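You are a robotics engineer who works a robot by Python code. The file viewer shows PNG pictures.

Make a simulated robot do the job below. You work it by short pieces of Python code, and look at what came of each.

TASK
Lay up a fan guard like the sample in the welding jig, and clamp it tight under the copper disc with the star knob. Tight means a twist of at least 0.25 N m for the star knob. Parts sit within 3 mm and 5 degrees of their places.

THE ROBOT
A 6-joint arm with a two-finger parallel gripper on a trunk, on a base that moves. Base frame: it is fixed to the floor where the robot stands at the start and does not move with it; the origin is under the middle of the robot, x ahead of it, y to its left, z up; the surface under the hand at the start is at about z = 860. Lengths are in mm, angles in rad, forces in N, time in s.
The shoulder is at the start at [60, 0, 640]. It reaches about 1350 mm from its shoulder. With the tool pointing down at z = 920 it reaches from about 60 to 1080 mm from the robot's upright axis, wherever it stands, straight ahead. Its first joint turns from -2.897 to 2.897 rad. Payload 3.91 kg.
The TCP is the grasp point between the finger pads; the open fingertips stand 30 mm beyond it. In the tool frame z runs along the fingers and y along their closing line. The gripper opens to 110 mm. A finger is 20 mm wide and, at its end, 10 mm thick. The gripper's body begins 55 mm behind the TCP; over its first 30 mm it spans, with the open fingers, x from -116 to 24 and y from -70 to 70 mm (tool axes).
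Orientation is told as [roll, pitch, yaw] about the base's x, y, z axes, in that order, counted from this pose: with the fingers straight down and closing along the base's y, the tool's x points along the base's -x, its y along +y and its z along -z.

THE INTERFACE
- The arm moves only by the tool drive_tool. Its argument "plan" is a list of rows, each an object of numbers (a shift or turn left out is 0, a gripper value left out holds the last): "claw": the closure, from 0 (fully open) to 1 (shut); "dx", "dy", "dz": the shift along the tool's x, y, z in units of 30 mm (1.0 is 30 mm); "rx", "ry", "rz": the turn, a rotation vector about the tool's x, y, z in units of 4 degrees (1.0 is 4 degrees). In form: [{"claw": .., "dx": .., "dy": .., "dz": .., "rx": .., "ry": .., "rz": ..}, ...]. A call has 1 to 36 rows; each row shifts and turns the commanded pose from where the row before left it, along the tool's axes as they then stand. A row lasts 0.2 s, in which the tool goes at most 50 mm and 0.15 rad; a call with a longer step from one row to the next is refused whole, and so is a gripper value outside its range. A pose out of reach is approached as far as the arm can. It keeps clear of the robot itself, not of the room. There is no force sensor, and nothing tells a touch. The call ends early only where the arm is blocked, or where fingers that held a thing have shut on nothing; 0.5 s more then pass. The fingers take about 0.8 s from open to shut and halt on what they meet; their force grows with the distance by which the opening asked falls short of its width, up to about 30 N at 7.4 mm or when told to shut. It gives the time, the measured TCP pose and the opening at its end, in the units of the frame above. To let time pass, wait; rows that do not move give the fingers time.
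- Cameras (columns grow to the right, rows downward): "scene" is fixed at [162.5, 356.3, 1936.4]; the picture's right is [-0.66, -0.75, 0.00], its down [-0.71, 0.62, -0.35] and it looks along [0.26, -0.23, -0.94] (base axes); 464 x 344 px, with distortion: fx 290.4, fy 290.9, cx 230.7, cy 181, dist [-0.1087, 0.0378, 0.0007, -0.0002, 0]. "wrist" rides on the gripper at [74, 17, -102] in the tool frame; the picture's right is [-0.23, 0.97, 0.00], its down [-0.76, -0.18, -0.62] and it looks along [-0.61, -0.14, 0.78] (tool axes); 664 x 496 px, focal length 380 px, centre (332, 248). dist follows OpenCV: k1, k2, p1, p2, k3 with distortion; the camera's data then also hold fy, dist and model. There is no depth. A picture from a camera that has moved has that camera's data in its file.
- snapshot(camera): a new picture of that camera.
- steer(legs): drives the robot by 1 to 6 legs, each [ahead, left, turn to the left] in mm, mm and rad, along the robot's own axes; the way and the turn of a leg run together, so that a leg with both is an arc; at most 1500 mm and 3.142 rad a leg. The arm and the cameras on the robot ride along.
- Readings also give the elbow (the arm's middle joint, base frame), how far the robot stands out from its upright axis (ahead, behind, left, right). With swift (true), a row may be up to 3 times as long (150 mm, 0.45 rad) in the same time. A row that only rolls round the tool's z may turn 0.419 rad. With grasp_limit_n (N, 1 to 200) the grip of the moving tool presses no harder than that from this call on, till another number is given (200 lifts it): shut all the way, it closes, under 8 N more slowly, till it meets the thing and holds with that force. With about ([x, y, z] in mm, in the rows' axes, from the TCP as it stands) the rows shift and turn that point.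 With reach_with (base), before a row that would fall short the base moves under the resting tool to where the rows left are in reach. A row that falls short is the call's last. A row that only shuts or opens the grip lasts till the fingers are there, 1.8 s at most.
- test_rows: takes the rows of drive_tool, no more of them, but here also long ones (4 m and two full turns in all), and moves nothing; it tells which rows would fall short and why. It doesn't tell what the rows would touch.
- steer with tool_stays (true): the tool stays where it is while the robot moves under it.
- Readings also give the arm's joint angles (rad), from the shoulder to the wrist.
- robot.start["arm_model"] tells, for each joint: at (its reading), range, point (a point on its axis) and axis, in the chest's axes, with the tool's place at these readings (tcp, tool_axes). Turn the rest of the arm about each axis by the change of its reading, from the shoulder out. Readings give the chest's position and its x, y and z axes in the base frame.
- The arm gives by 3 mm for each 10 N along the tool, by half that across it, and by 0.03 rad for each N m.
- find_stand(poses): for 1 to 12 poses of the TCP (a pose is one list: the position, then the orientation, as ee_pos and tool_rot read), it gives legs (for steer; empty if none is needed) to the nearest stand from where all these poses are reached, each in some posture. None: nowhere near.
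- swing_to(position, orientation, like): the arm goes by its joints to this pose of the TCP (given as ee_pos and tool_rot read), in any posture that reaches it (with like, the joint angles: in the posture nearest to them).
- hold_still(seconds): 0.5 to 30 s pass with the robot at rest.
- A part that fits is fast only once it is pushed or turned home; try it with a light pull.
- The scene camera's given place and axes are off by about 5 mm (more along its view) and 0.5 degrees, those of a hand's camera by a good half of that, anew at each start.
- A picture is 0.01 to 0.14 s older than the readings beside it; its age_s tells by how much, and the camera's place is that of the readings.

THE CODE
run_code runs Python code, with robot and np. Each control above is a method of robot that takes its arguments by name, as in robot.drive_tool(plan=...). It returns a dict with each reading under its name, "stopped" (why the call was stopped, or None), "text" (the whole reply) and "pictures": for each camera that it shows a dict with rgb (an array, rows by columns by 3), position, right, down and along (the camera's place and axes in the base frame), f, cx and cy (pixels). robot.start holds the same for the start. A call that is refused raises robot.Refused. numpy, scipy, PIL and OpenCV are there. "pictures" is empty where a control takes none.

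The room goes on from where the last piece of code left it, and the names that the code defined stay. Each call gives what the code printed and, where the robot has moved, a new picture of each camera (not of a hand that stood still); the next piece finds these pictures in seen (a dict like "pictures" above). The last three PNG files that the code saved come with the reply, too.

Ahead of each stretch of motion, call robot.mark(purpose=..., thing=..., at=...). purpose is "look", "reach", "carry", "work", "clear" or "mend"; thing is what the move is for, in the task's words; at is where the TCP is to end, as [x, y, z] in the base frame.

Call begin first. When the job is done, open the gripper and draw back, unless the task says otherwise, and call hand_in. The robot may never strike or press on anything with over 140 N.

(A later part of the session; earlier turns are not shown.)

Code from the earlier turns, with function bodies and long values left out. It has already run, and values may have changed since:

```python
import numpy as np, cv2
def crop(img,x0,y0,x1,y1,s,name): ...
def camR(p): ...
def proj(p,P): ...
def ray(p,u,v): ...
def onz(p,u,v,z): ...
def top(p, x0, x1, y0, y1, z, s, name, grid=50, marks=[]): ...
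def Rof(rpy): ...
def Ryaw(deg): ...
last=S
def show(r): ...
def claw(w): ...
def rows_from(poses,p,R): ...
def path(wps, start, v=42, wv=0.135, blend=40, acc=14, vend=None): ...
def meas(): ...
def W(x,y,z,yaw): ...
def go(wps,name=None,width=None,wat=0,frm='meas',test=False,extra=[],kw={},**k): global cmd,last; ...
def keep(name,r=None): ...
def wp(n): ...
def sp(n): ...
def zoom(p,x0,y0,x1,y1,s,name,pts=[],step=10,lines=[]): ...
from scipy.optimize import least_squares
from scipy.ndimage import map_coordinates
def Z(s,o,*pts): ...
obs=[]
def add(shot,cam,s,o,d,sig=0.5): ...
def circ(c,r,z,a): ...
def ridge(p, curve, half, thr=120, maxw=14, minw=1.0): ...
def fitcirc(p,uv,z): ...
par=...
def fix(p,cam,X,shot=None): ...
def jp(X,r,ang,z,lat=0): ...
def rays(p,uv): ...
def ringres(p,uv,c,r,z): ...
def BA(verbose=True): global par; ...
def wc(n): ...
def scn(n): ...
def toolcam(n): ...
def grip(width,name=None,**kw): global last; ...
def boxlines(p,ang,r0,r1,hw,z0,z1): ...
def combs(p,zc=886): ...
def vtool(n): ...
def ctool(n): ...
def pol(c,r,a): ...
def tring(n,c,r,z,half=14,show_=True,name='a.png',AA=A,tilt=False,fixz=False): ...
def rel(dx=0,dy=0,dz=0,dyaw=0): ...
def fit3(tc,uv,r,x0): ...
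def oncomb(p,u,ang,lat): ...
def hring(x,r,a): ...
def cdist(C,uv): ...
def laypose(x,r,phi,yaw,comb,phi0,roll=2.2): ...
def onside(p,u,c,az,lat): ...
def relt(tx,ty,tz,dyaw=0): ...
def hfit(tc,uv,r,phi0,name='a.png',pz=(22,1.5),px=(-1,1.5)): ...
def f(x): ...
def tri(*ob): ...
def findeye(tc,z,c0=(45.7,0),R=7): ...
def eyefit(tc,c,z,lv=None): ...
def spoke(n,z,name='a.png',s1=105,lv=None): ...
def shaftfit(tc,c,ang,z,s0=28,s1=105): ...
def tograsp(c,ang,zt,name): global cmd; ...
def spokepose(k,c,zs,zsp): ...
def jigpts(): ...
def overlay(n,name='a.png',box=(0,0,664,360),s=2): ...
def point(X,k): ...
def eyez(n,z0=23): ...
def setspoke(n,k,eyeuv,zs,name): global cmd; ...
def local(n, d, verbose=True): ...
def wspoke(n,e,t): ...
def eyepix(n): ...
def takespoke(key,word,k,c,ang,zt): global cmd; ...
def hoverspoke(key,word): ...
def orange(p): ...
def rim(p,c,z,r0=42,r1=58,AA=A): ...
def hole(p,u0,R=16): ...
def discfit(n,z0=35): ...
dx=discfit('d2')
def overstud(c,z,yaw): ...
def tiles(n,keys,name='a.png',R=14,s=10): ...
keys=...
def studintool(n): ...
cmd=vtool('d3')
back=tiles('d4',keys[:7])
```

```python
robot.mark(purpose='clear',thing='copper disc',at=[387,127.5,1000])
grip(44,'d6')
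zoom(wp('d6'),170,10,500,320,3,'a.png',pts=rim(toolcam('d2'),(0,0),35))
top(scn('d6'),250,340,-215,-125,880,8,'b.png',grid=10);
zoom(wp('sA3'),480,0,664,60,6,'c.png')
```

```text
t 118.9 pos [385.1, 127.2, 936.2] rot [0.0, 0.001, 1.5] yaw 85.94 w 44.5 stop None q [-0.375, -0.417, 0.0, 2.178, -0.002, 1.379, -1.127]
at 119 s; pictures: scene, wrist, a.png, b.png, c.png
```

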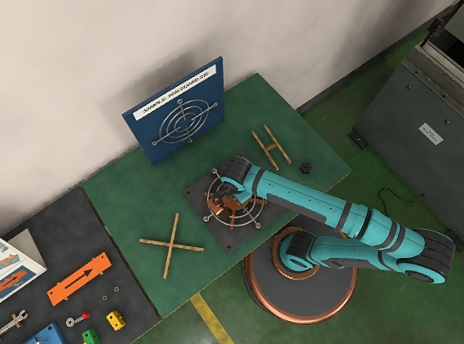

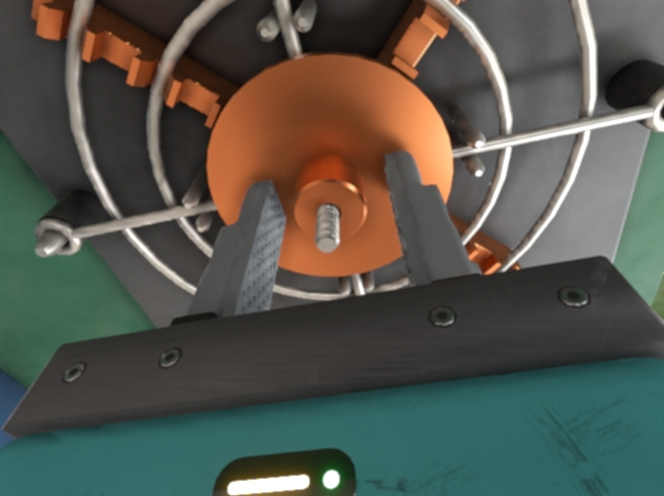

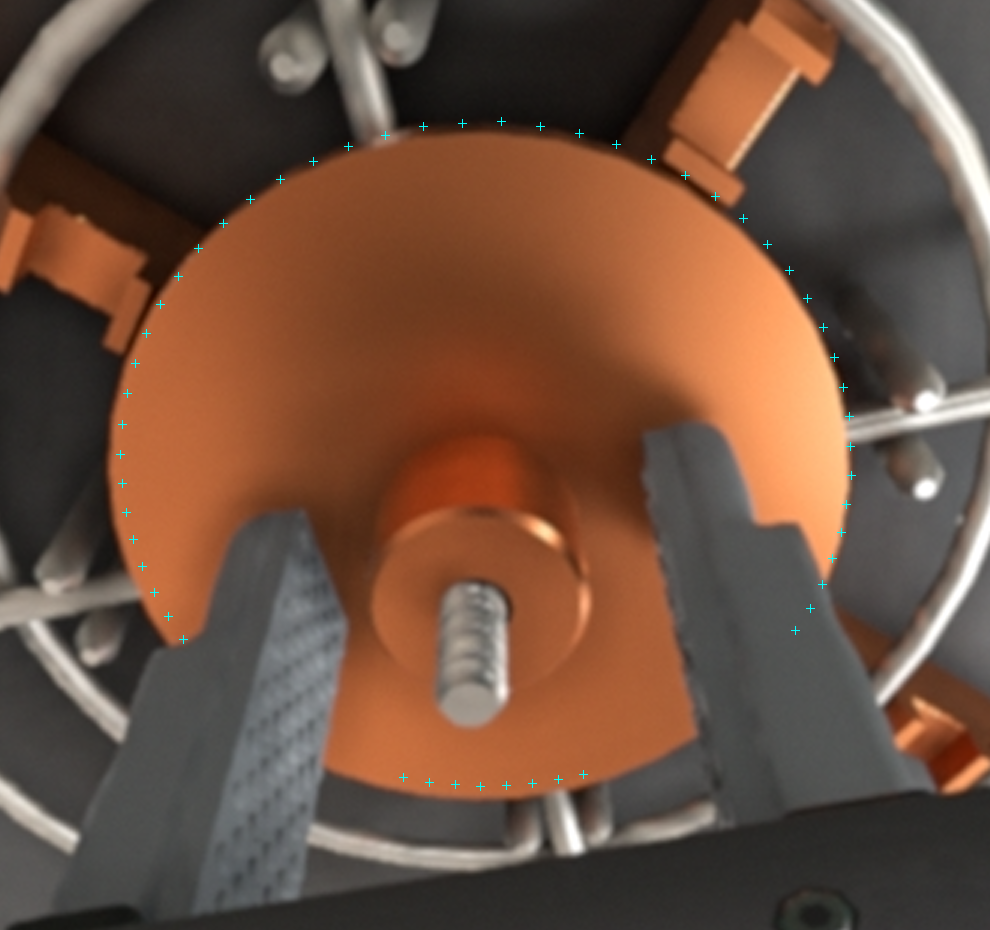

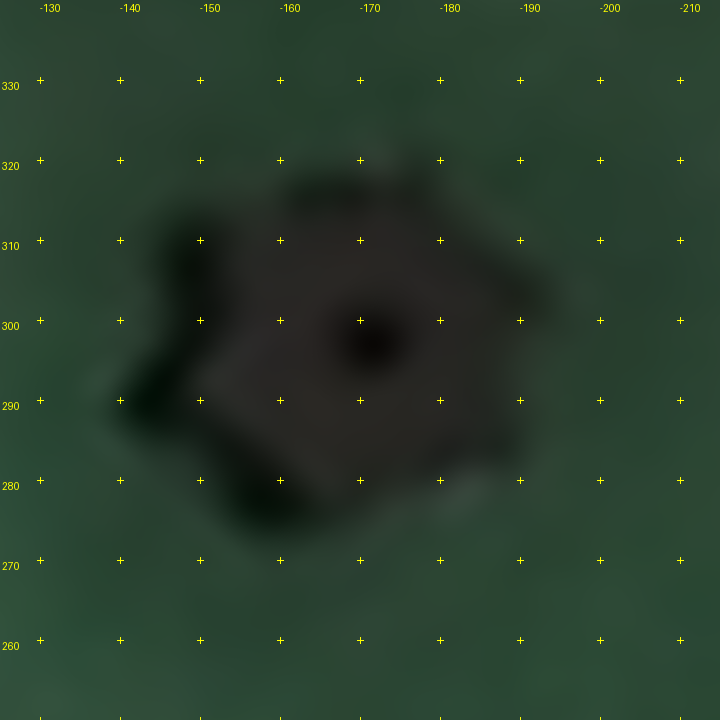

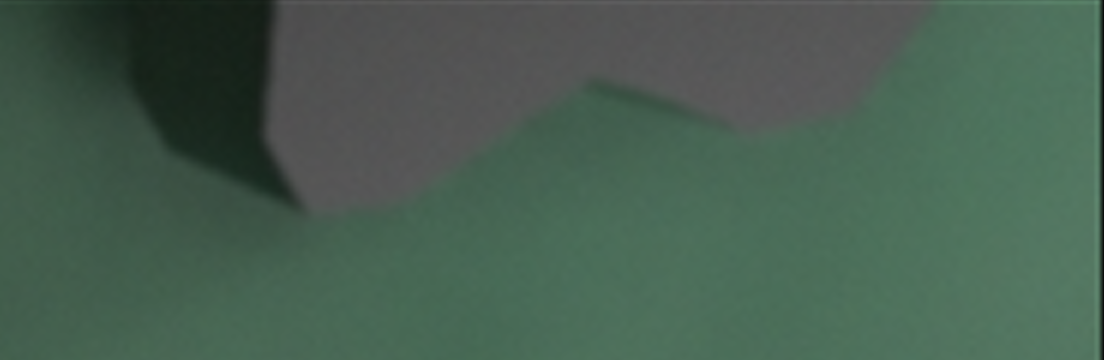

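```python
local('d6',dict(zip([('stud',),('pin',2,1),('pin',2,-1),('pin',3,1),('pin',3,-1),('pin',0,-1),('pin',0,1)],Z(3,(170,10),(470,705),(927,401),(925,488),(283,68),(395,37),(53,583),(91,657)))))
robot.mark(purpose='reach',thing='star knob',at=[297,-171,896])
r=go([W(cmd[0],cmd[1],1005,86),W(297,-171,985,103),W(297,-171,932,103)],'k1',frm='cmd',width=64,wat=.3,blend=28,vend=9)
zoom(wp('k1'),250,70,430,240,6,'a.png')
zoom(sp('k1'),180,140,290,250,8,'b.png')
```

```text
d6 [385.37 127.6  935.95   0.02  -0.02  85.94] res [-0.4  0.2 -0.9 -0.3  0.   0.3 -0.1 -0.1  0.6 -0.4  0.2  0.8  0.7 -0.6  0.2  0.4 -1.  -0.  -0.  -0.1]
14 rows
t 122.1 pos [294.3, -171.6, 934.1] rot [-0.004, 0.002, 1.799] yaw 103.08 w 64.1 stop None q [0.634, -0.529, 0.0, 2.251, 0.003, 1.414, -2.433]
at 122 s; pictures: scene, wrist, a.png, b.png
```

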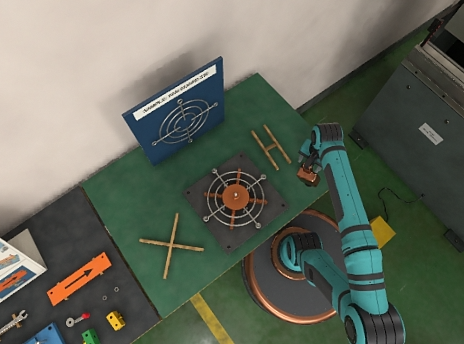

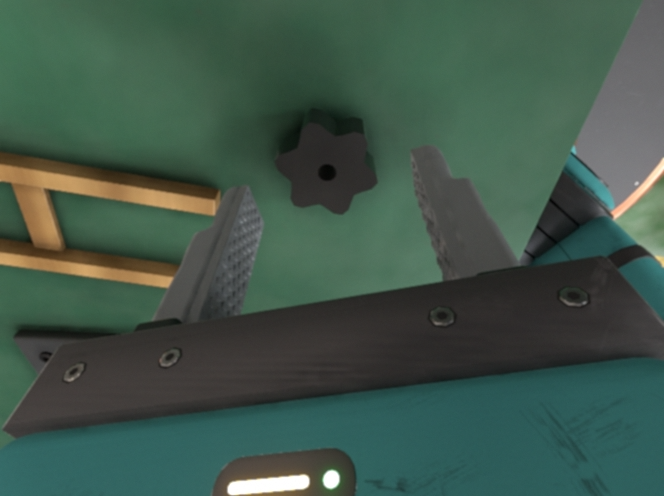

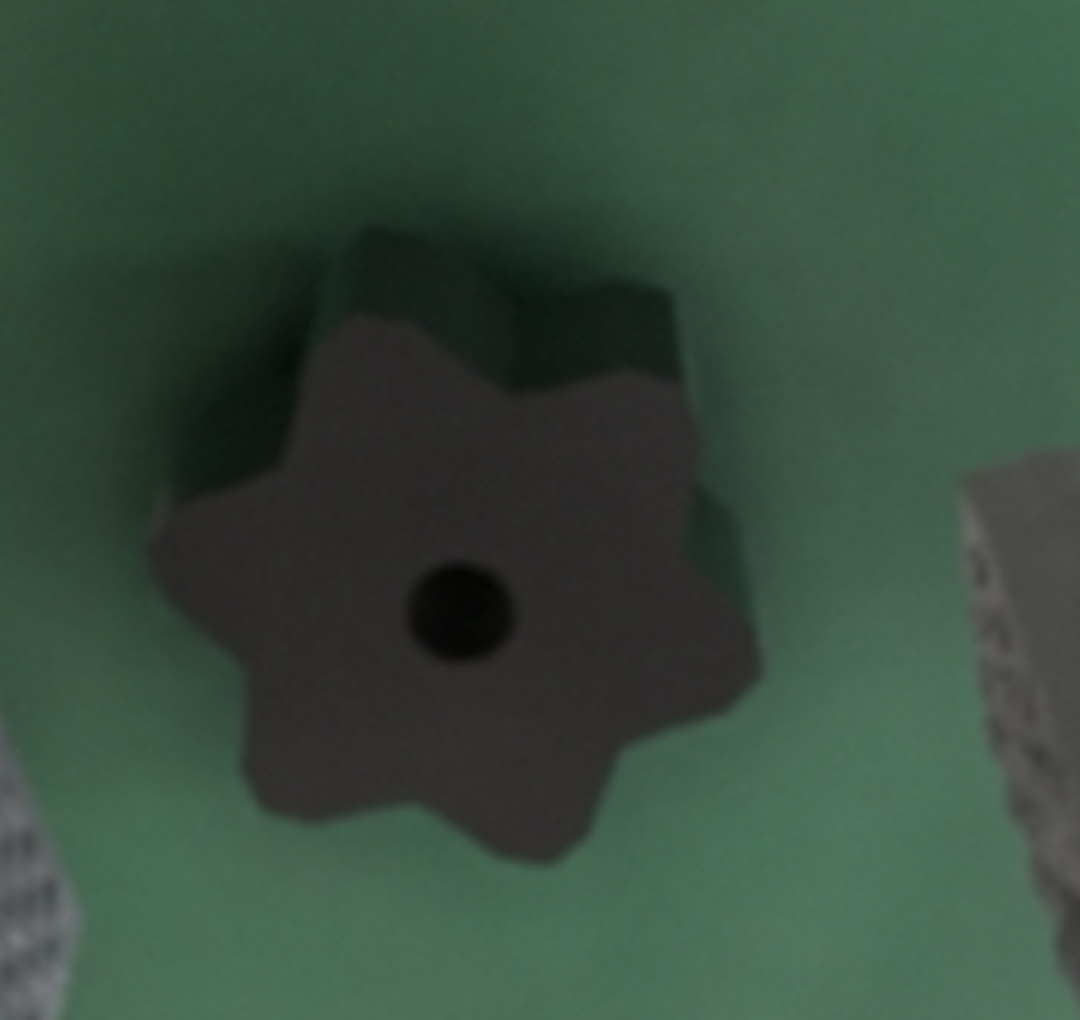

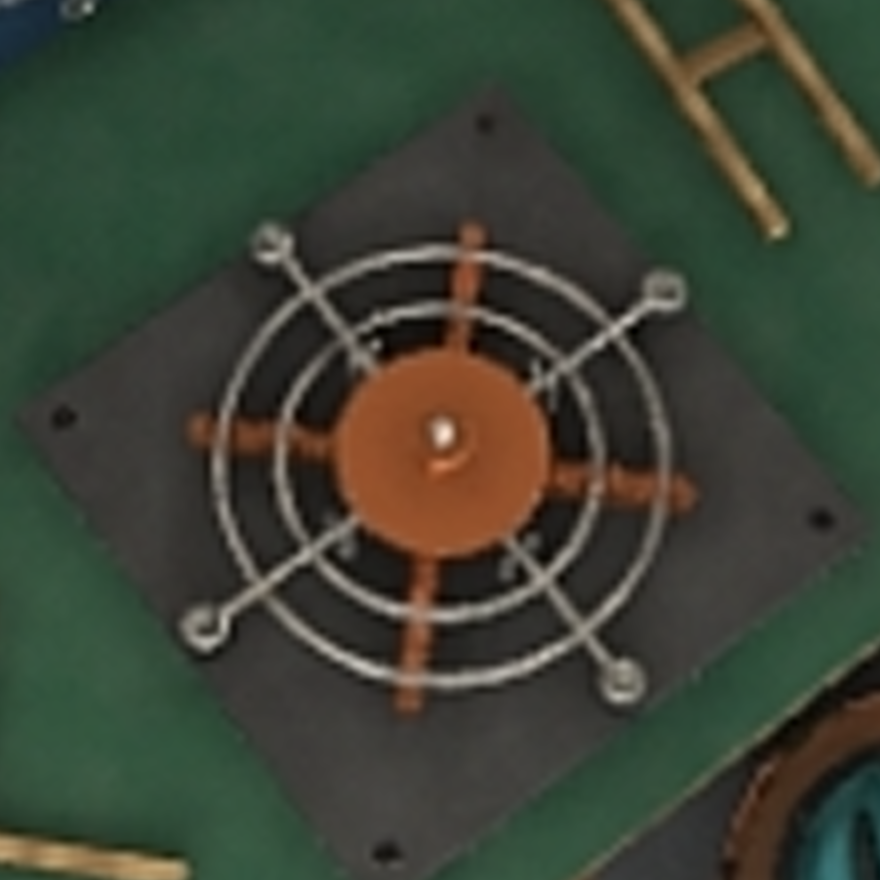

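```python
val=np.array(Z(6,(250,70),(515,395),(687,558),(622,747),(415,802),(246,668),(284,467)))
tip=np.array(Z(6,(250,70),(362,313),(680,385),(765,678),(551,866),(266,810),(146,550)))
print(tri((wc('k1'),val[3]),(wc('sA3'),Z(6,(480,0),(591,76))[0])),tri((wc('k1'),tip[4]),(wc('sA3'),Z(6,(480,0),(308,215))[0])))
print(tri((wc('k1'),Z(6,(250,70),(461,613))[0]),(scn('d6'),proj(scn('d6'),[297.2,-171.4,880]))))
v=vtool('k1'); print(v.round(2))
for z in (876,878,880,882):
    V=np.array([onz(wc('k1'),*u,z) for u in val]); T=np.array([onz(wc('k1'),*u,z) for u in tip]); c=np.vstack([V,T]).mean(0)
    az=np.degrees(np.angle(np.sum(np.exp(6j*np.arctan2(*(V-c)[:,1::-1].T)))-np.sum(np.exp(6j*np.arctan2(*(T-c)[:,1::-1].T)))))/6
    hb=[least_squares(lambda h:proj(wc('k1'),P-[0,0,h[0]])-u,[20]).x[0].round(1) for P,u in zip(T[:2],Z(6,(250,70),(372,226),(671,292)))]
    print(z,c.round(2),'valley r',np.linalg.norm(V-c,axis=1).round(1),'tip r',np.linalg.norm(T-c,axis=1).round(1),'valley az',az.round(1),'height',hb)
```

```text
(array([ 301.1, -152.6,  884. ]), [array([0.1, 0.2]), array([-0.3, -0.3])]) (array([ 313.1, -151.5,  883.4]), [array([0.1, 0.1]), array([-0.2, -0.2])])
(array([ 296.9, -169.3,  884.2]), [array([ 0.6, -0.1]), array([-0., -0.])])
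[ 294.06 -170.78  932.92   -0.22    0.11  103.02]
876 [ 297.4  -165.17  876.  ] valley r [18.2 18.2 17.8 17.9 18.1 18. ] tip r [24.9 24.7 25.  24.9 24.7 25. ] valley az 16.7 height [np.float64(18.9), np.float64(19.3)]
878 [ 297.34 -166.19  878.  ] valley r [18.  17.9 17.6 17.7 17.8 17.8] tip r [24.6 24.4 24.7 24.6 24.4 24.7] valley az 16.7 height [np.float64(18.7), np.float64(19.1)]
880 [ 297.27 -167.21  880.  ] valley r [17.8 17.7 17.4 17.5 17.6 17.5] tip r [24.3 24.1 24.4 24.3 24.1 24.4] valley az 16.7 height [np.float64(18.5), np.float64(18.9)]
882 [ 297.21 -168.23  882.  ] valley r [17.6 17.5 17.1 17.3 17.4 17.3] tip r [23.9 23.8 24.1 24.  23.8 24.1] valley az 16.7 height [np.float64(18.2), np.float64(18.6)]
at 122 s; pictures: none, as the robot has not moved
```

```python
cmd=v.copy(); cmd[3:5]=0
r=go([W(297.2,-168.7,914,106.7),W(297.2,-168.7,897,106.7)],frm='cmd',acc=8,vend=5,blend=8)
grip(0,'k2')
zoom(wp('k2'),240,110,430,290,6,'a.png')
```

```text
5 rows
t 123.8 pos [300.5, -168.2, 897.1] rot [-0.003, 0.005, 1.859] yaw 106.51 w 64.1 stop None q [0.616, -0.517, 0.0, 2.309, 0.002, 1.344, -2.477]
t 125.2 pos [301.0, -168.1, 897.1] rot [0.001, 0.003, 1.861] yaw 106.63 w 46.9 stop None q [0.613, -0.515, 0.0, 2.307, -0.002, 1.346, -2.473]
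at 125 s; pictures: scene, wrist, a.png
```

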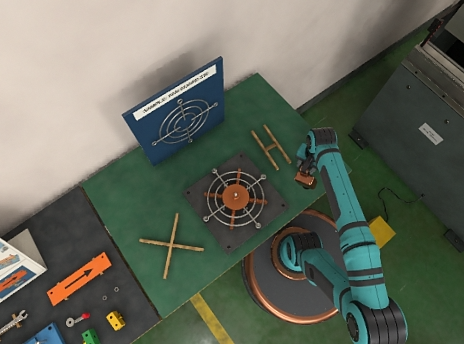

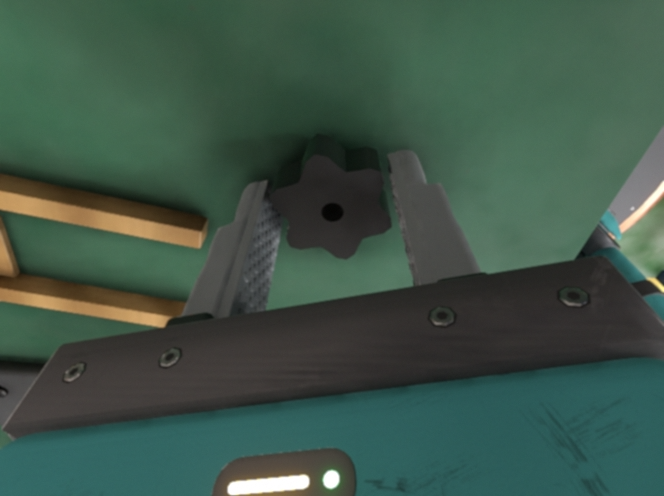

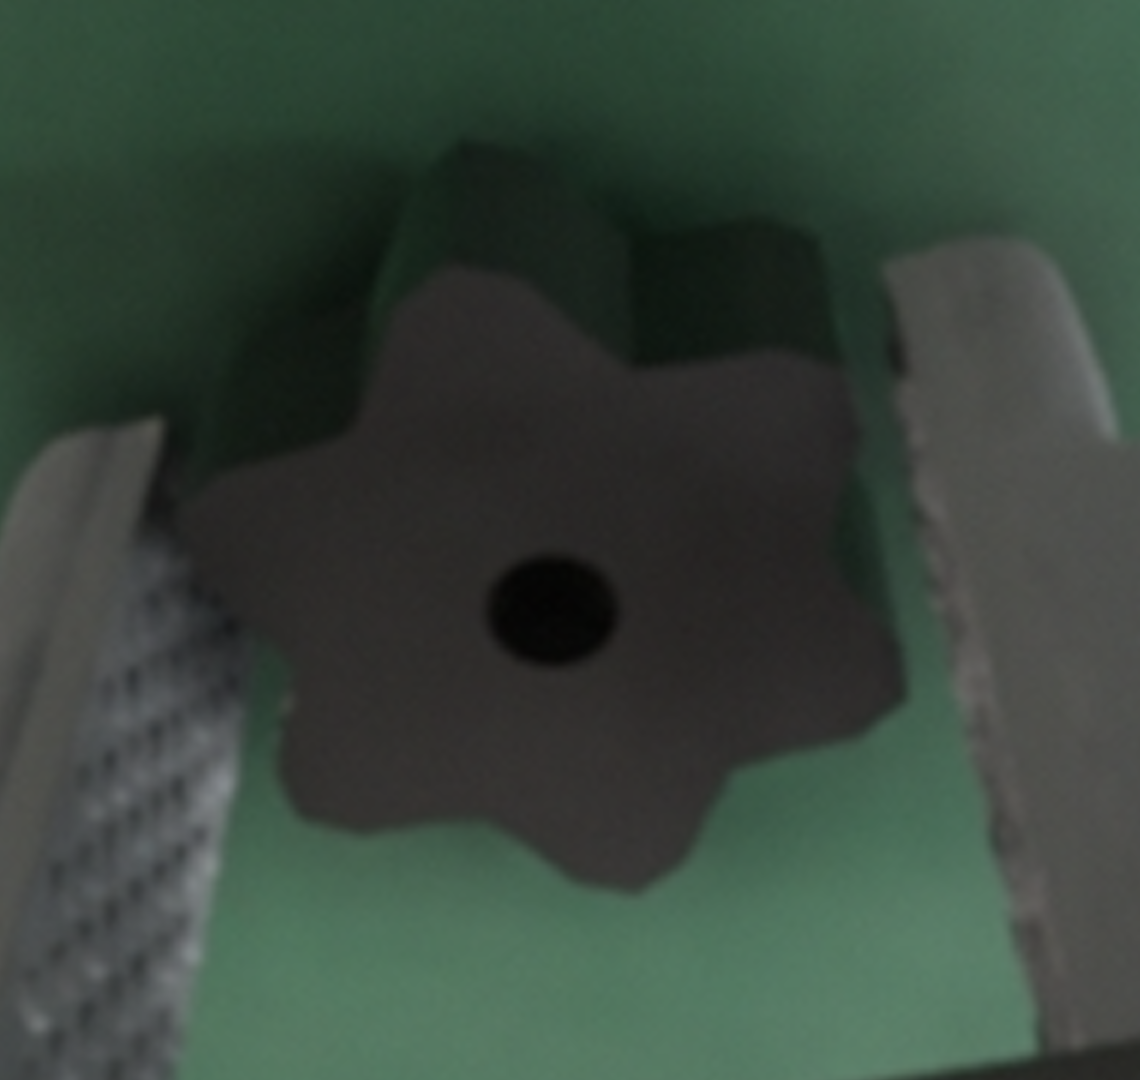

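```python
val=np.array(Z(6,(240,110),(636,374),(832,567),(734,772),(484,820),(290,667),(352,435)))
tip=np.array(Z(6,(240,110),(449,264),(843,368),(908,697),(637,895),(302,817),(182,520)))
def knobfit(tc,val,tip,rt=23.9,rv=17.25):
    def model(x):
        a=np.radians(np.arange(6)*60)+x[3]
        return circ(x,rv,x[2],a+np.radians(30)),circ(x,rt,x[2],a)
    def res(x):
        V,T=model(x); e=np.r_[(proj(tc,V)-val).ravel(),(proj(tc,T)-tip).ravel()]; return e[~np.isnan(e)]
    s=least_squares(res,[0,0,14,0],loss='soft_l1',f_scale=.5); print('knob top',s.x[:3].round(2),'lobe angle',np.degrees(s.x[3]).round(2),np.std(s.fun).round(2)); return s.x
kx=knobfit(toolcam('k2'),val,tip); print(vtool('k2').round(2), hole(toolcam('k2'),(332,212),R=20).mean(0))
cmd=(vtool('k2')+meas())/2; cmd[3:5]=0
h=overstud(kx,par['stud'][0]+kx[2]+24+6,186)
wps=[W(cmd[0],cmd[1],975,cmd[5]+8),W(h[0],h[1],1022,186),h]
go(wps,frm='cmd',blend=30,acc=10,vend=6,wv=.145,test=True)
```

```text
knob top [-0.53 -0.29 14.51] lobe angle -0.66 0.57
[ 299.64 -168.34  898.17    0.      0.1   106.51] [331.97997891 211.92608658]
17 every row is in reach
at 125 s; pictures: scene, wrist
```

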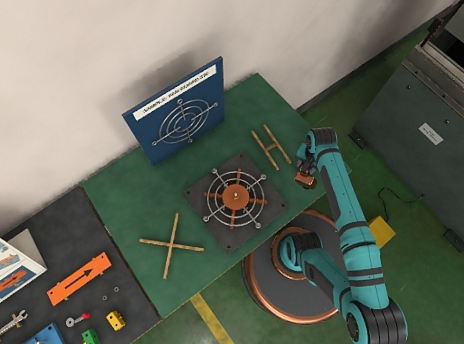

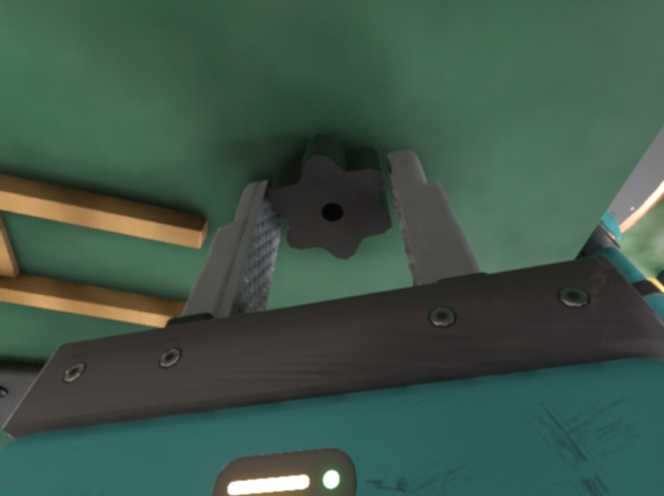

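```python
robot.mark(purpose='carry',thing='star knob',at=[h[0],h[1],975])
r=go(wps,'k3',frm='cmd',blend=30,acc=10,vend=6,wv=.145)
print(hole(toolcam('k3'),(332,212),R=20).mean(0), r['text'])
def viskeys(n):
    out=[]
    for k in jigpts():
        if k[0] in('stud','collar'): continue
        u,v=proj(wc(n),point(par,k))
        if 6<u<658 and 4<v<335-(u-70)*.155: out.append(k)
    return out
keys=viskeys('k3'); back=tiles('k3',keys)
```

```text
17 rows
t 129.2 pos [385.6, 127.7, 985.4] rot [0.001, -0.002, -3.034] yaw -173.84 w 46.9 stop None q [-0.374, -0.421, 0.0, 2.089, -0.002, 1.475, -2.876]
[331.98706368 211.94354785] clock: 129.2
ee_pos: [385.6, 127.7, 985.4]
tool_rot: [0.001, -0.002, -3.034]
gripper_width: 46.9
joint angles: [-0.374, -0.421, 0.0, 2.089, -0.002, 1.475, -2.876]
elbow: [-125.6, -72.6, 1199.8]
joints allow a turn about the tool's z of: [5.76, 0.0]
robot x, y, heading: [-2.7, 0.6, 0.001]
stands out: [488.0, 305.0, 305.0, 305.0]
chest position: [59.9, 0.4, 639.5]
chest axes: [[1.0, 0.0, -0.001], [0.0, 1.0, 0.0], [0.001, 0.0, 1.0]]
at 129 s; pictures: scene, wrist, a.png
```

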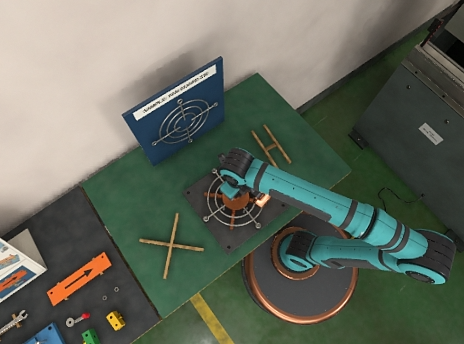

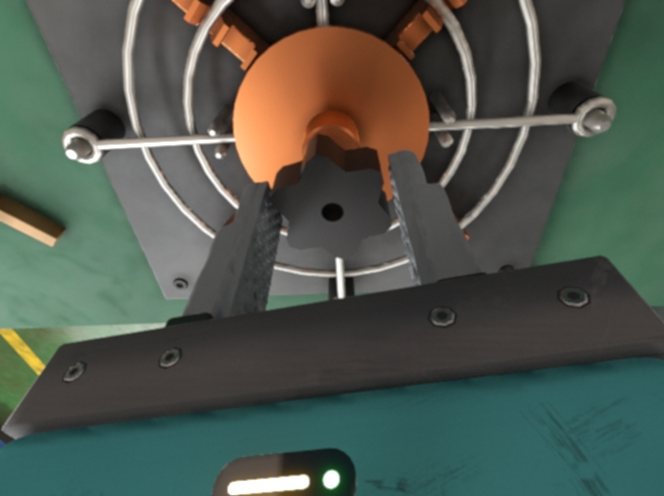

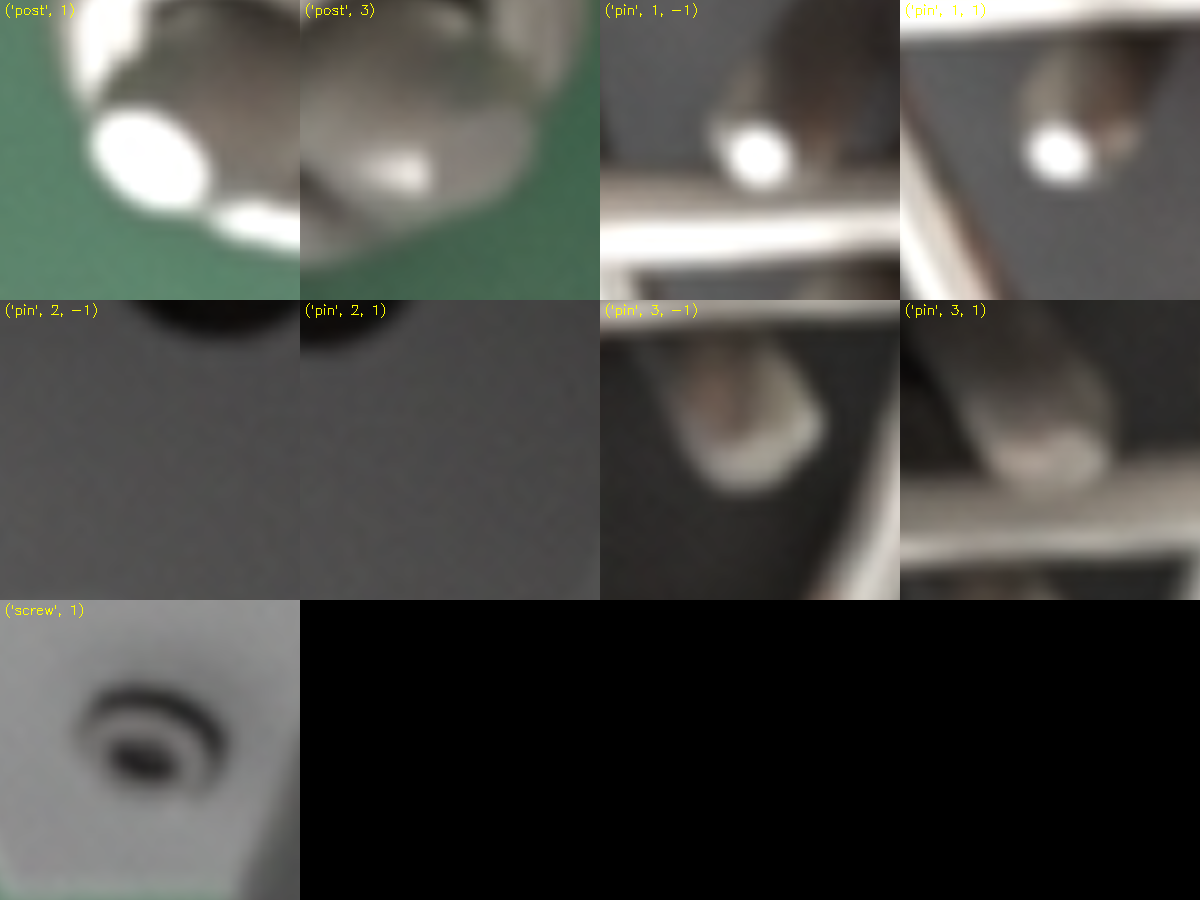

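```python
local('k3',back({('post',1):(150,160),('post',3):(470,158),('pin',1,-1):(759,157),('pin',1,1):(1059,155),('pin',3,-1):(751,462),('pin',3,1):(1050,460),('screw',1):(145,757)}))
print(studintool('k3').round(2),kx[:3].round(2),cmd.round(2))
zoom(wp('d6'),300,190,356,260,14,'a.png',pts=proj(wc('d6'),[np.r_[par['jig'][:2]+4*np.array([-.3,-.95]),par['stud'][0]-d] for d in range(0,21,5)]))
```

```text
k3 [385.88 125.63 985.69   0.16  -0.15 186.08] res [ 0.1  0.  -0.4  0.3 -0.6 -0.2 -0.5  0.3  0.7 -0.4  1.2 -0.5  0.1 -0.4  0.4  0.5 -1.1 -0.5  0.6 -0.2]
[ 1.67 -1.47 43.28] [-0.53 -0.29 14.51] [387.84 126.9  986.92   0.     0.   186.  ]
at 129 s; pictures: a.png
```

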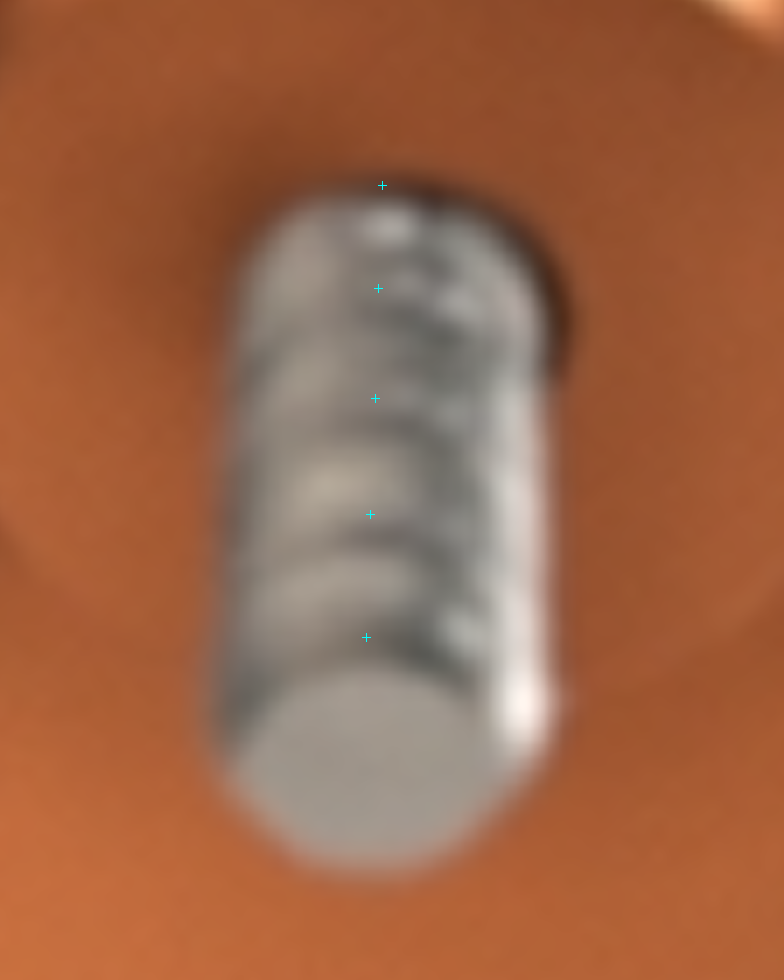

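```python
cmd=vtool('k3'); cmd[3:5]=0
t=overstud(kx,0,186)
r=go([W(t[0],t[1],cmd[2]-2,186),W(t[0],t[1],cmd[2]-9.5,186)],'k4',frm='cmd',v=3,acc=3,vend=3,blend=.5)
def autolocal(n,ref,verbose=True):
    # track the jig points of a reference shot by template matching
    d={}; g0=cv2.cvtColor(np.asarray(wp(ref)['rgb']).astype(np.uint8),cv2.COLOR_RGB2GRAY).astype(np.float32); g1=cv2.cvtColor(np.asarray(wp(n)['rgb']).astype(np.uint8),cv2.COLOR_RGB2GRAY).astype(np.float32)
    for o in [o for o in obs if o[0]==ref and o[1]=='wrist']:
        u0=o[3]; u1=proj(wc(n),point(par,o[2])); s=5
        def patch(g,u,R): return cv2.warpAffine(g,np.array([[s,0,-(u[0]-R)*s],[0,s,-(u[1]-R)*s]],float),(2*R*s+1,2*R*s+1),flags=cv2.INTER_CUBIC)
        m=cv2.matchTemplate(patch(g1,u1,15),patch(g0,u0,7),cv2.TM_CCOEFF_NORMED); j,i=np.unravel_index(m.argmax(),m.shape)
        if m.max()>.8: d[o[2]]=u1+np.array([i,j])/s-8
    local(n,d,False); print(n,len(d),'pts',vtool(n).round(2),'cmd',cmd.round(2),'stud in tool',studintool(n).round(2))
autolocal('k4','k3'); print(hole(toolcam('k4'),(332,212),R=20).mean(0))
```

```text
5 rows
t 130.5 pos [387.6, 127.8, 976.5] rot [-0.001, -0.004, -3.036] yaw -173.95 w 46.9 stop None q [-0.37, -0.415, 0.0, 2.103, 0.0, 1.456, -2.878]
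k4 7 pts [388.24 125.83 976.16   0.08  -0.22 186.06] cmd [387.84 126.9  976.19   0.     0.   186.  ] stud in tool [-0.69 -1.45 33.75]
[331.97609406 211.95879739]
at 131 s; pictures: scene, wrist
```

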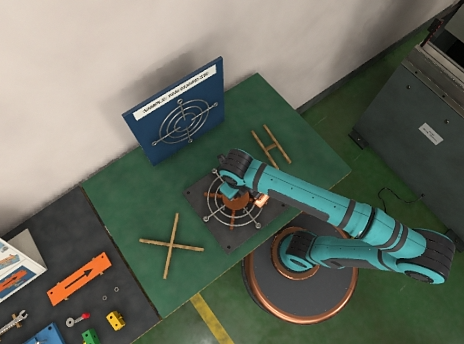

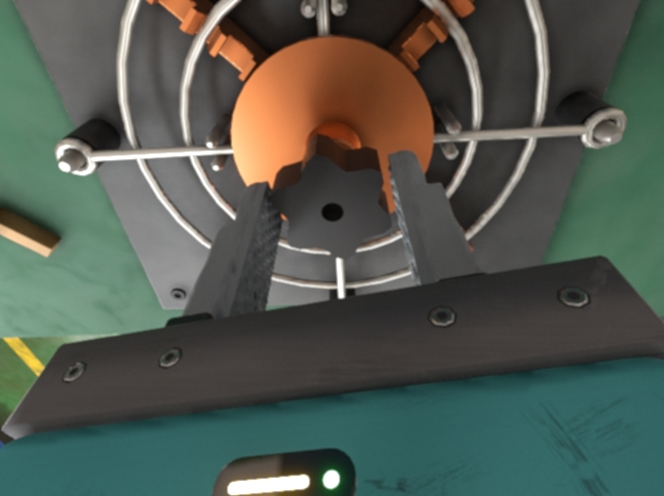

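```python
r=go([rel(0,.6,-5)],'k5',frm='cmd',v=3,acc=3,vend=3)
autolocal('k5','k3'); print(hole(toolcam('k5'),(332,212),R=20).mean(0))
```

```text
3 rows
t 131.5 pos [389.5, 128.3, 971.0] rot [0.001, -0.002, -3.036] yaw -173.95 w 46.9 stop None q [-0.374, -0.415, 0.0, 2.114, -0.002, 1.445, -2.875]
k5 7 pts [388.08 126.53 970.6    0.13   0.03 186.03] cmd [387.84 127.5  971.19   0.     0.   186.  ] stud in tool [-0.75 -0.75 28.19]
[331.99587692 211.96215373]
at 131 s; pictures: scene, wrist
```

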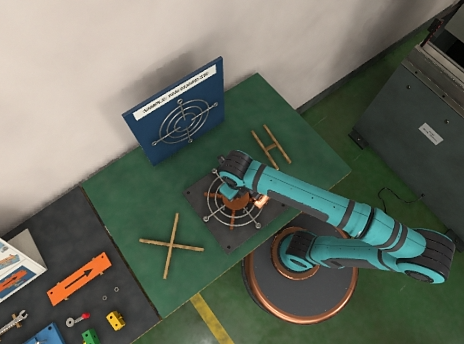

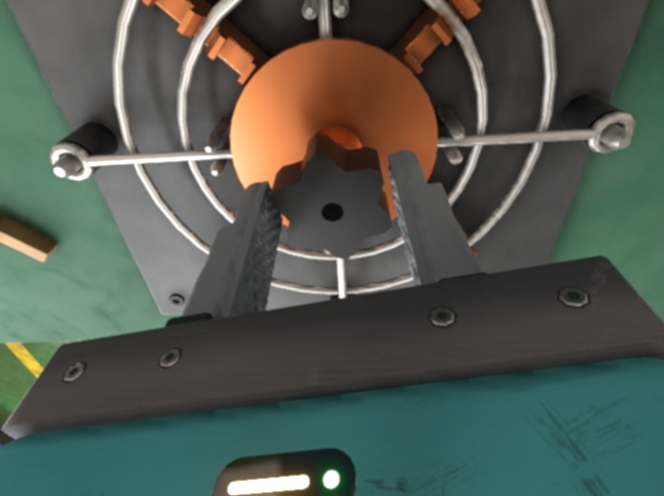

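```python
r=go([rel(0,0,-4.5)],'k6',frm='cmd',v=3,acc=3,vend=3)
autolocal('k6','k3'); print(hole(toolcam('k6'),(332,212),R=20).mean(0))
```

```text
3 rows
t 132.4 pos [388.2, 127.8, 967.3] rot [0.001, -0.004, -3.036] yaw -173.95 w 46.9 stop None q [-0.375, -0.415, 0.0, 2.122, -0.002, 1.438, -2.875]
k6 7 pts [387.69 126.36 965.98   0.2   -0.1  186.06] cmd [387.84 127.5  966.69   0.     0.   186.  ] stud in tool [-0.29 -0.9  23.57]
[332.04972326 211.95112032]
at 132 s; pictures: scene, wrist
```

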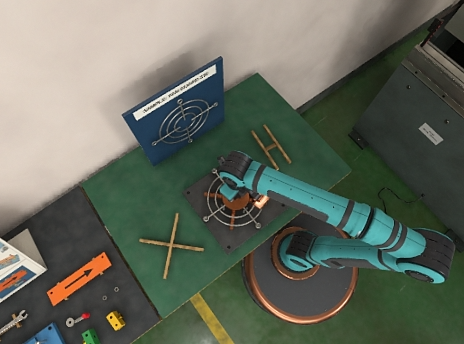

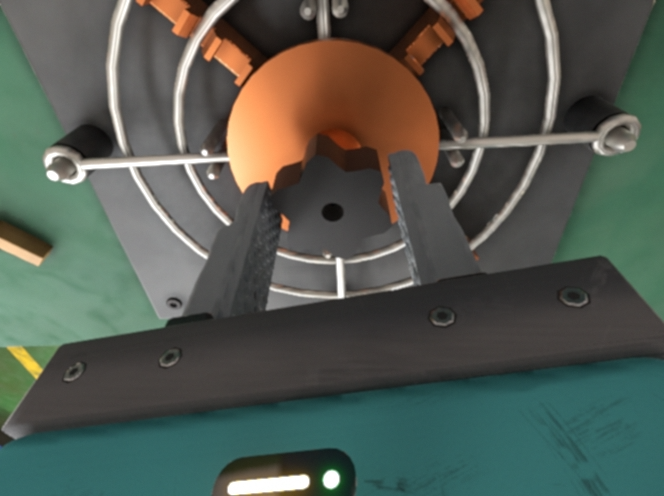

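```python
r=go([rel(0,0,-3.5)],'k7',frm='cmd',v=3,acc=3,vend=3)
autolocal('k7','k6'); print(hole(toolcam('k7'),(332,212),R=20).mean(0))
```

```text
2 rows
t 133.0 pos [388.2, 127.8, 967.3] rot [0.001, -0.002, -3.036] yaw -173.95 w 46.9 stop None q [-0.374, -0.415, 0.0, 2.122, -0.002, 1.436, -2.875]
k7 7 pts [387.64 126.37 965.95   0.2   -0.08 186.06] cmd [387.84 127.5  963.19   0.     0.   186.  ] stud in tool [-0.24 -0.88 23.54]
[332.0376207  211.95039096]
at 133 s; pictures: scene, wrist
```

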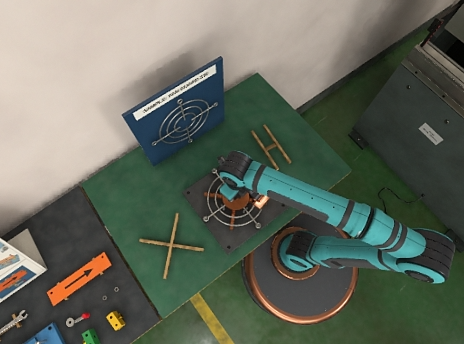

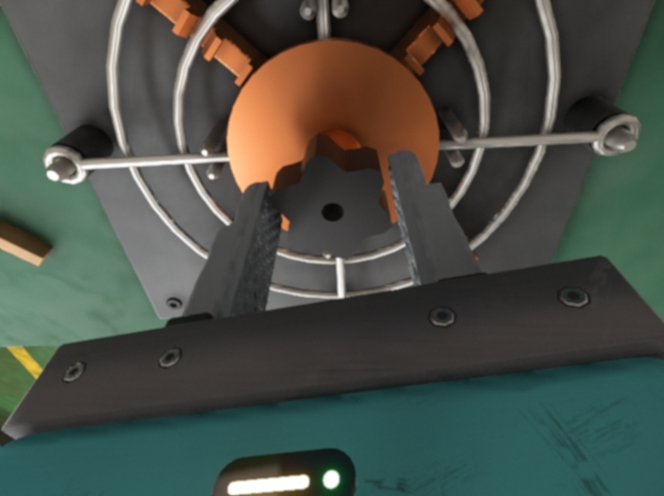

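```python
def turn(deg,name=None,vmax=16,acc=5,**kw):
    global last
    n=1
    while True:
        k=np.arange(n); st=np.minimum(np.minimum((k+.6)*acc,(n-k-.4)*acc),vmax)
        if st.sum()>=abs(deg): break
        n+=1
    st=st/st.sum()*deg
    last=robot.drive_tool(plan=[dict(rz=float(s/4)) for s in st],**kw); cmd[5]-=deg; show(last)
    print('lag deg',round(meas()[5]-cmd[5],2))
    if name: keep(name)
def knobview(n,name='b.png',x=None):
    x=kx if x is None else x; a=np.radians(np.arange(6)*60)+x[3]; tc=toolcam(n)
    img=np.clip(np.asarray(tc['rgb']).astype(float)*1.6,0,255)
    zoom(img,240,110,430,290,5,name,pts=proj(tc,np.vstack([circ(x,17.25,x[2],a+np.radians(30)),circ(x,23.9,x[2],a)])))
    print('hole',hole(tc,proj(tc,x[:3]),R=20).mean(0).round(2))
robot.mark(purpose='work',thing='star knob',at=[387.3,127.1,962])
turn(150,'t1',grasp_limit_n=18)
knobview('t1'); keys=viskeys('t1'); back=tiles('t1',keys); print(vtool('t1').round(2))
```

```text
t 136.0 pos [387.2, 126.6, 966.4] rot [0.003, 0.005, 0.633] yaw 36.27 w 47.1 stop None q [-0.374, -0.415, 0.0, 2.124, -0.002, 1.438, -0.26]
lag deg 0.27
hole [332.23 211.78]
[388.01 126.65 965.81   0.13   0.27  36.22]
at 136 s; pictures: scene, wrist, b.png, a.png
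```

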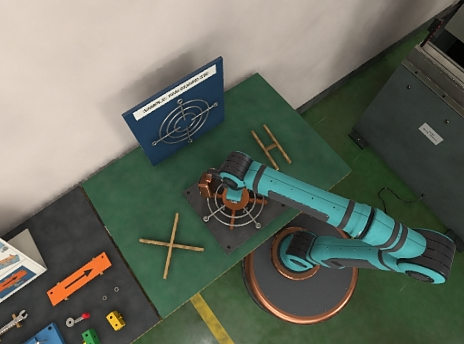

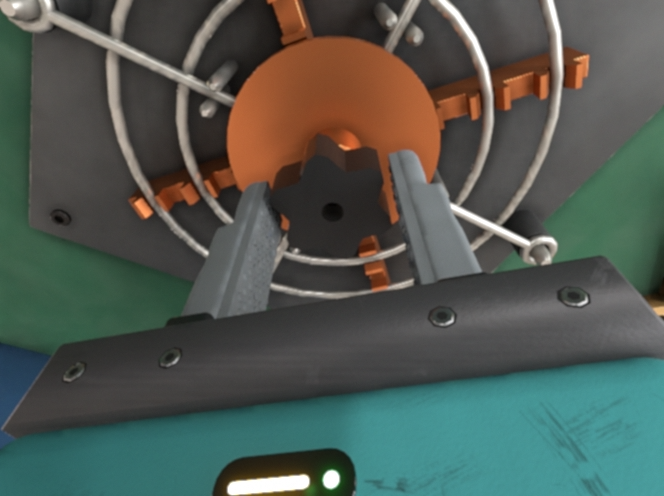

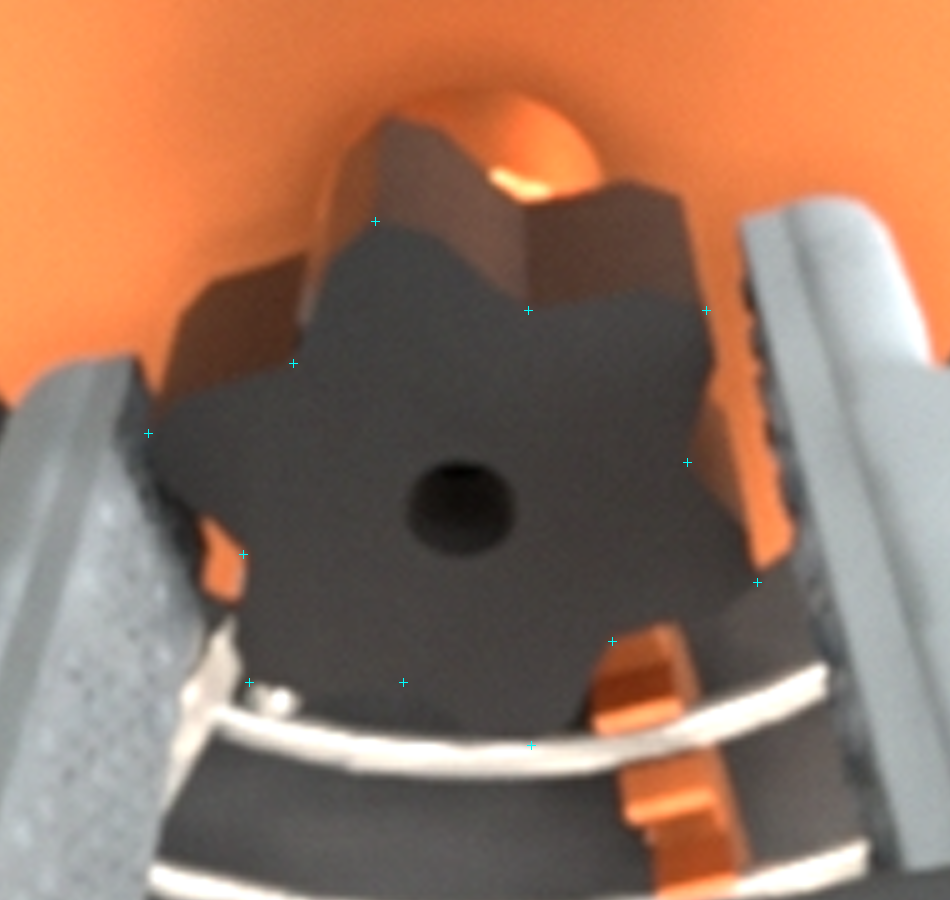

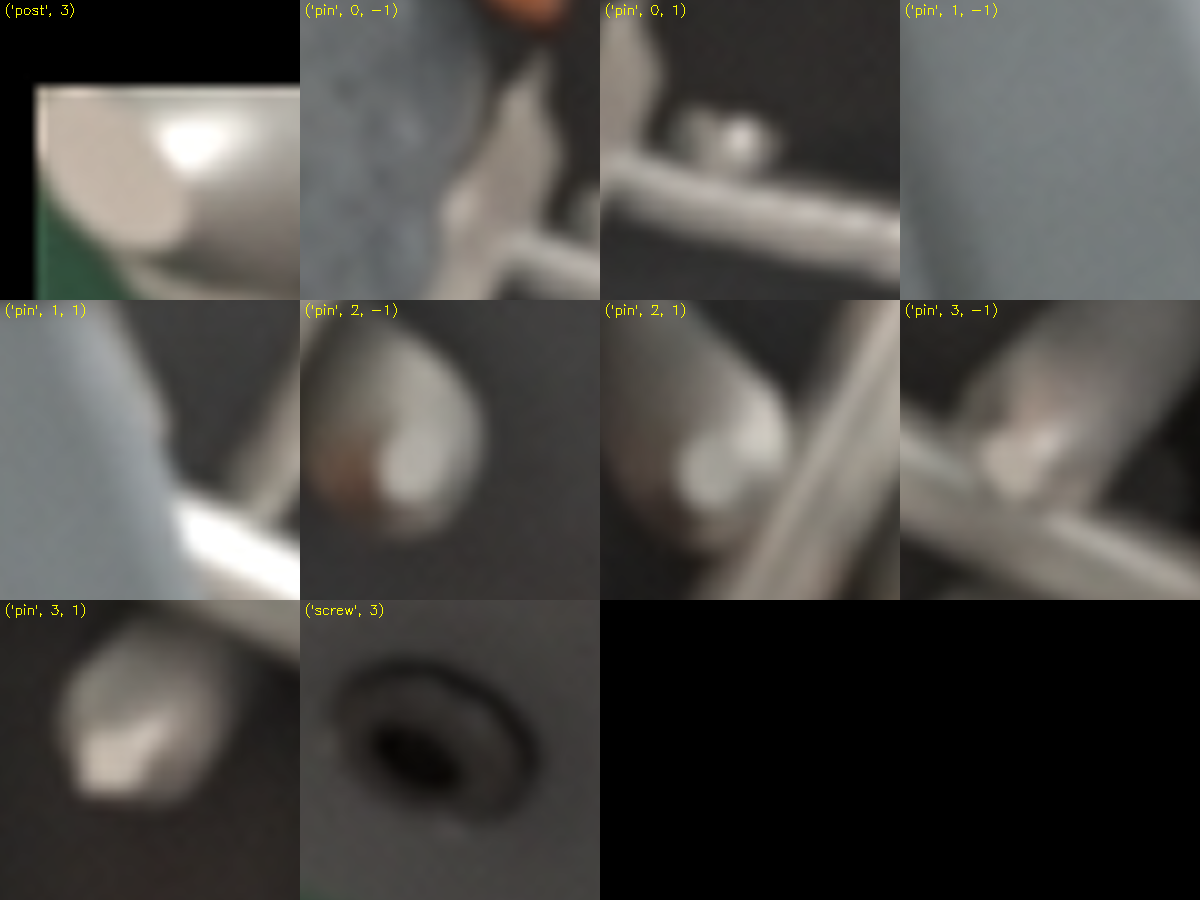

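```python
def rim2(p,c,z):
    im=np.asarray(p['rgb']).astype(float); o=im[...,0]-im[...,2]; s=np.arange(46.5,53.5,.04); out=[]
    for a in np.linspace(0,2*np.pi,240,endpoint=False):
        uv=proj(p,np.c_[c[0]+s*np.cos(a),c[1]+s*np.sin(a),np.full(len(s),z)])
        po=map_coordinates(o,[uv[:,1],uv[:,0]],order=1); pb=map_coordinates(im[...,2],[uv[:,1],uv[:,0]],order=1)
        if po[:20].min()<60 or po[-20:].max()>15 or pb[-50:].max()>90: continue
        k=np.where(po<(po[:20].mean()+po[-20:].mean())/2)[0][0]; out.append(uv[k])
    return np.array(out)
def discz(n,z0=62):
    tc=toolcam(n); x=np.array([0,0,z0],float)
    for it in range(2):
        uv=rim2(tc,x,x[2]); s=least_squares(lambda x:ringres(tc,uv,x[:2],50,x[2]),x,loss='soft_l1',f_scale=.3); x=s.x
    print(n,'disc in tool',x.round(2),len(uv),np.std(s.fun).round(2)); return x
for n,z0 in (('d6',32),('k4',72),('k5',66),('k6',62),('k7',62),('t1',62)): discz(n,z0)
```

```text
d6 disc in tool [ 0.66 -1.4  32.17] 144 0.29
k4 disc in tool [-0.87 -1.13 72.21] 110 0.22
k5 disc in tool [-1.02 -0.39 66.68] 105 0.34
k6 disc in tool [-0.43 -0.71 62.04] 98 0.45
k7 disc in tool [-0.51 -0.66 62.21] 113 0.38
t1 disc in tool [ 0.3  -0.13 62.18] 104 0.46
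at 136 s; pictures: none, as the robot has not moved
```

```python
turn(176,'t2')
knobview('t2'); discz('t2',61); print(last['text'])
```

```text
t 139.2 pos [386.7, 128.0, 965.9] rot [0.002, 0.002, -2.445] yaw -140.09 w 47.1 stop None q [-0.375, -0.417, 0.0, 2.126, -0.002, 1.429, 2.817]
lag deg -0.09
hole [332.05 211.83]
t2 disc in tool [-0.65 -0.96 61.53] 100 0.33
clock: 139.2
ee_pos: [386.7, 128.0, 965.9]
tool_rot: [0.002, 0.002, -2.445]
gripper_width: 47.1
joint angles: [-0.375, -0.417, 0.0, 2.126, -0.002, 1.429, 2.817]
elbow: [-124.7, -72.3, 1202.9]
joints allow a turn about the tool's z of: [0.175, -5.76]
robot x, y, heading: [-2.7, 0.6, 0.001]
stands out: [480.0, 305.0, 305.0, 305.0]
chest position: [61.3, -0.3, 639.2]
chest axes: [[1.0, -0.0001, -0.0006], [0.0001, 1.0, 0.0001], [0.0006, -0.0001, 1.0]]
at 139 s; pictures: scene, wrist, b.png
```

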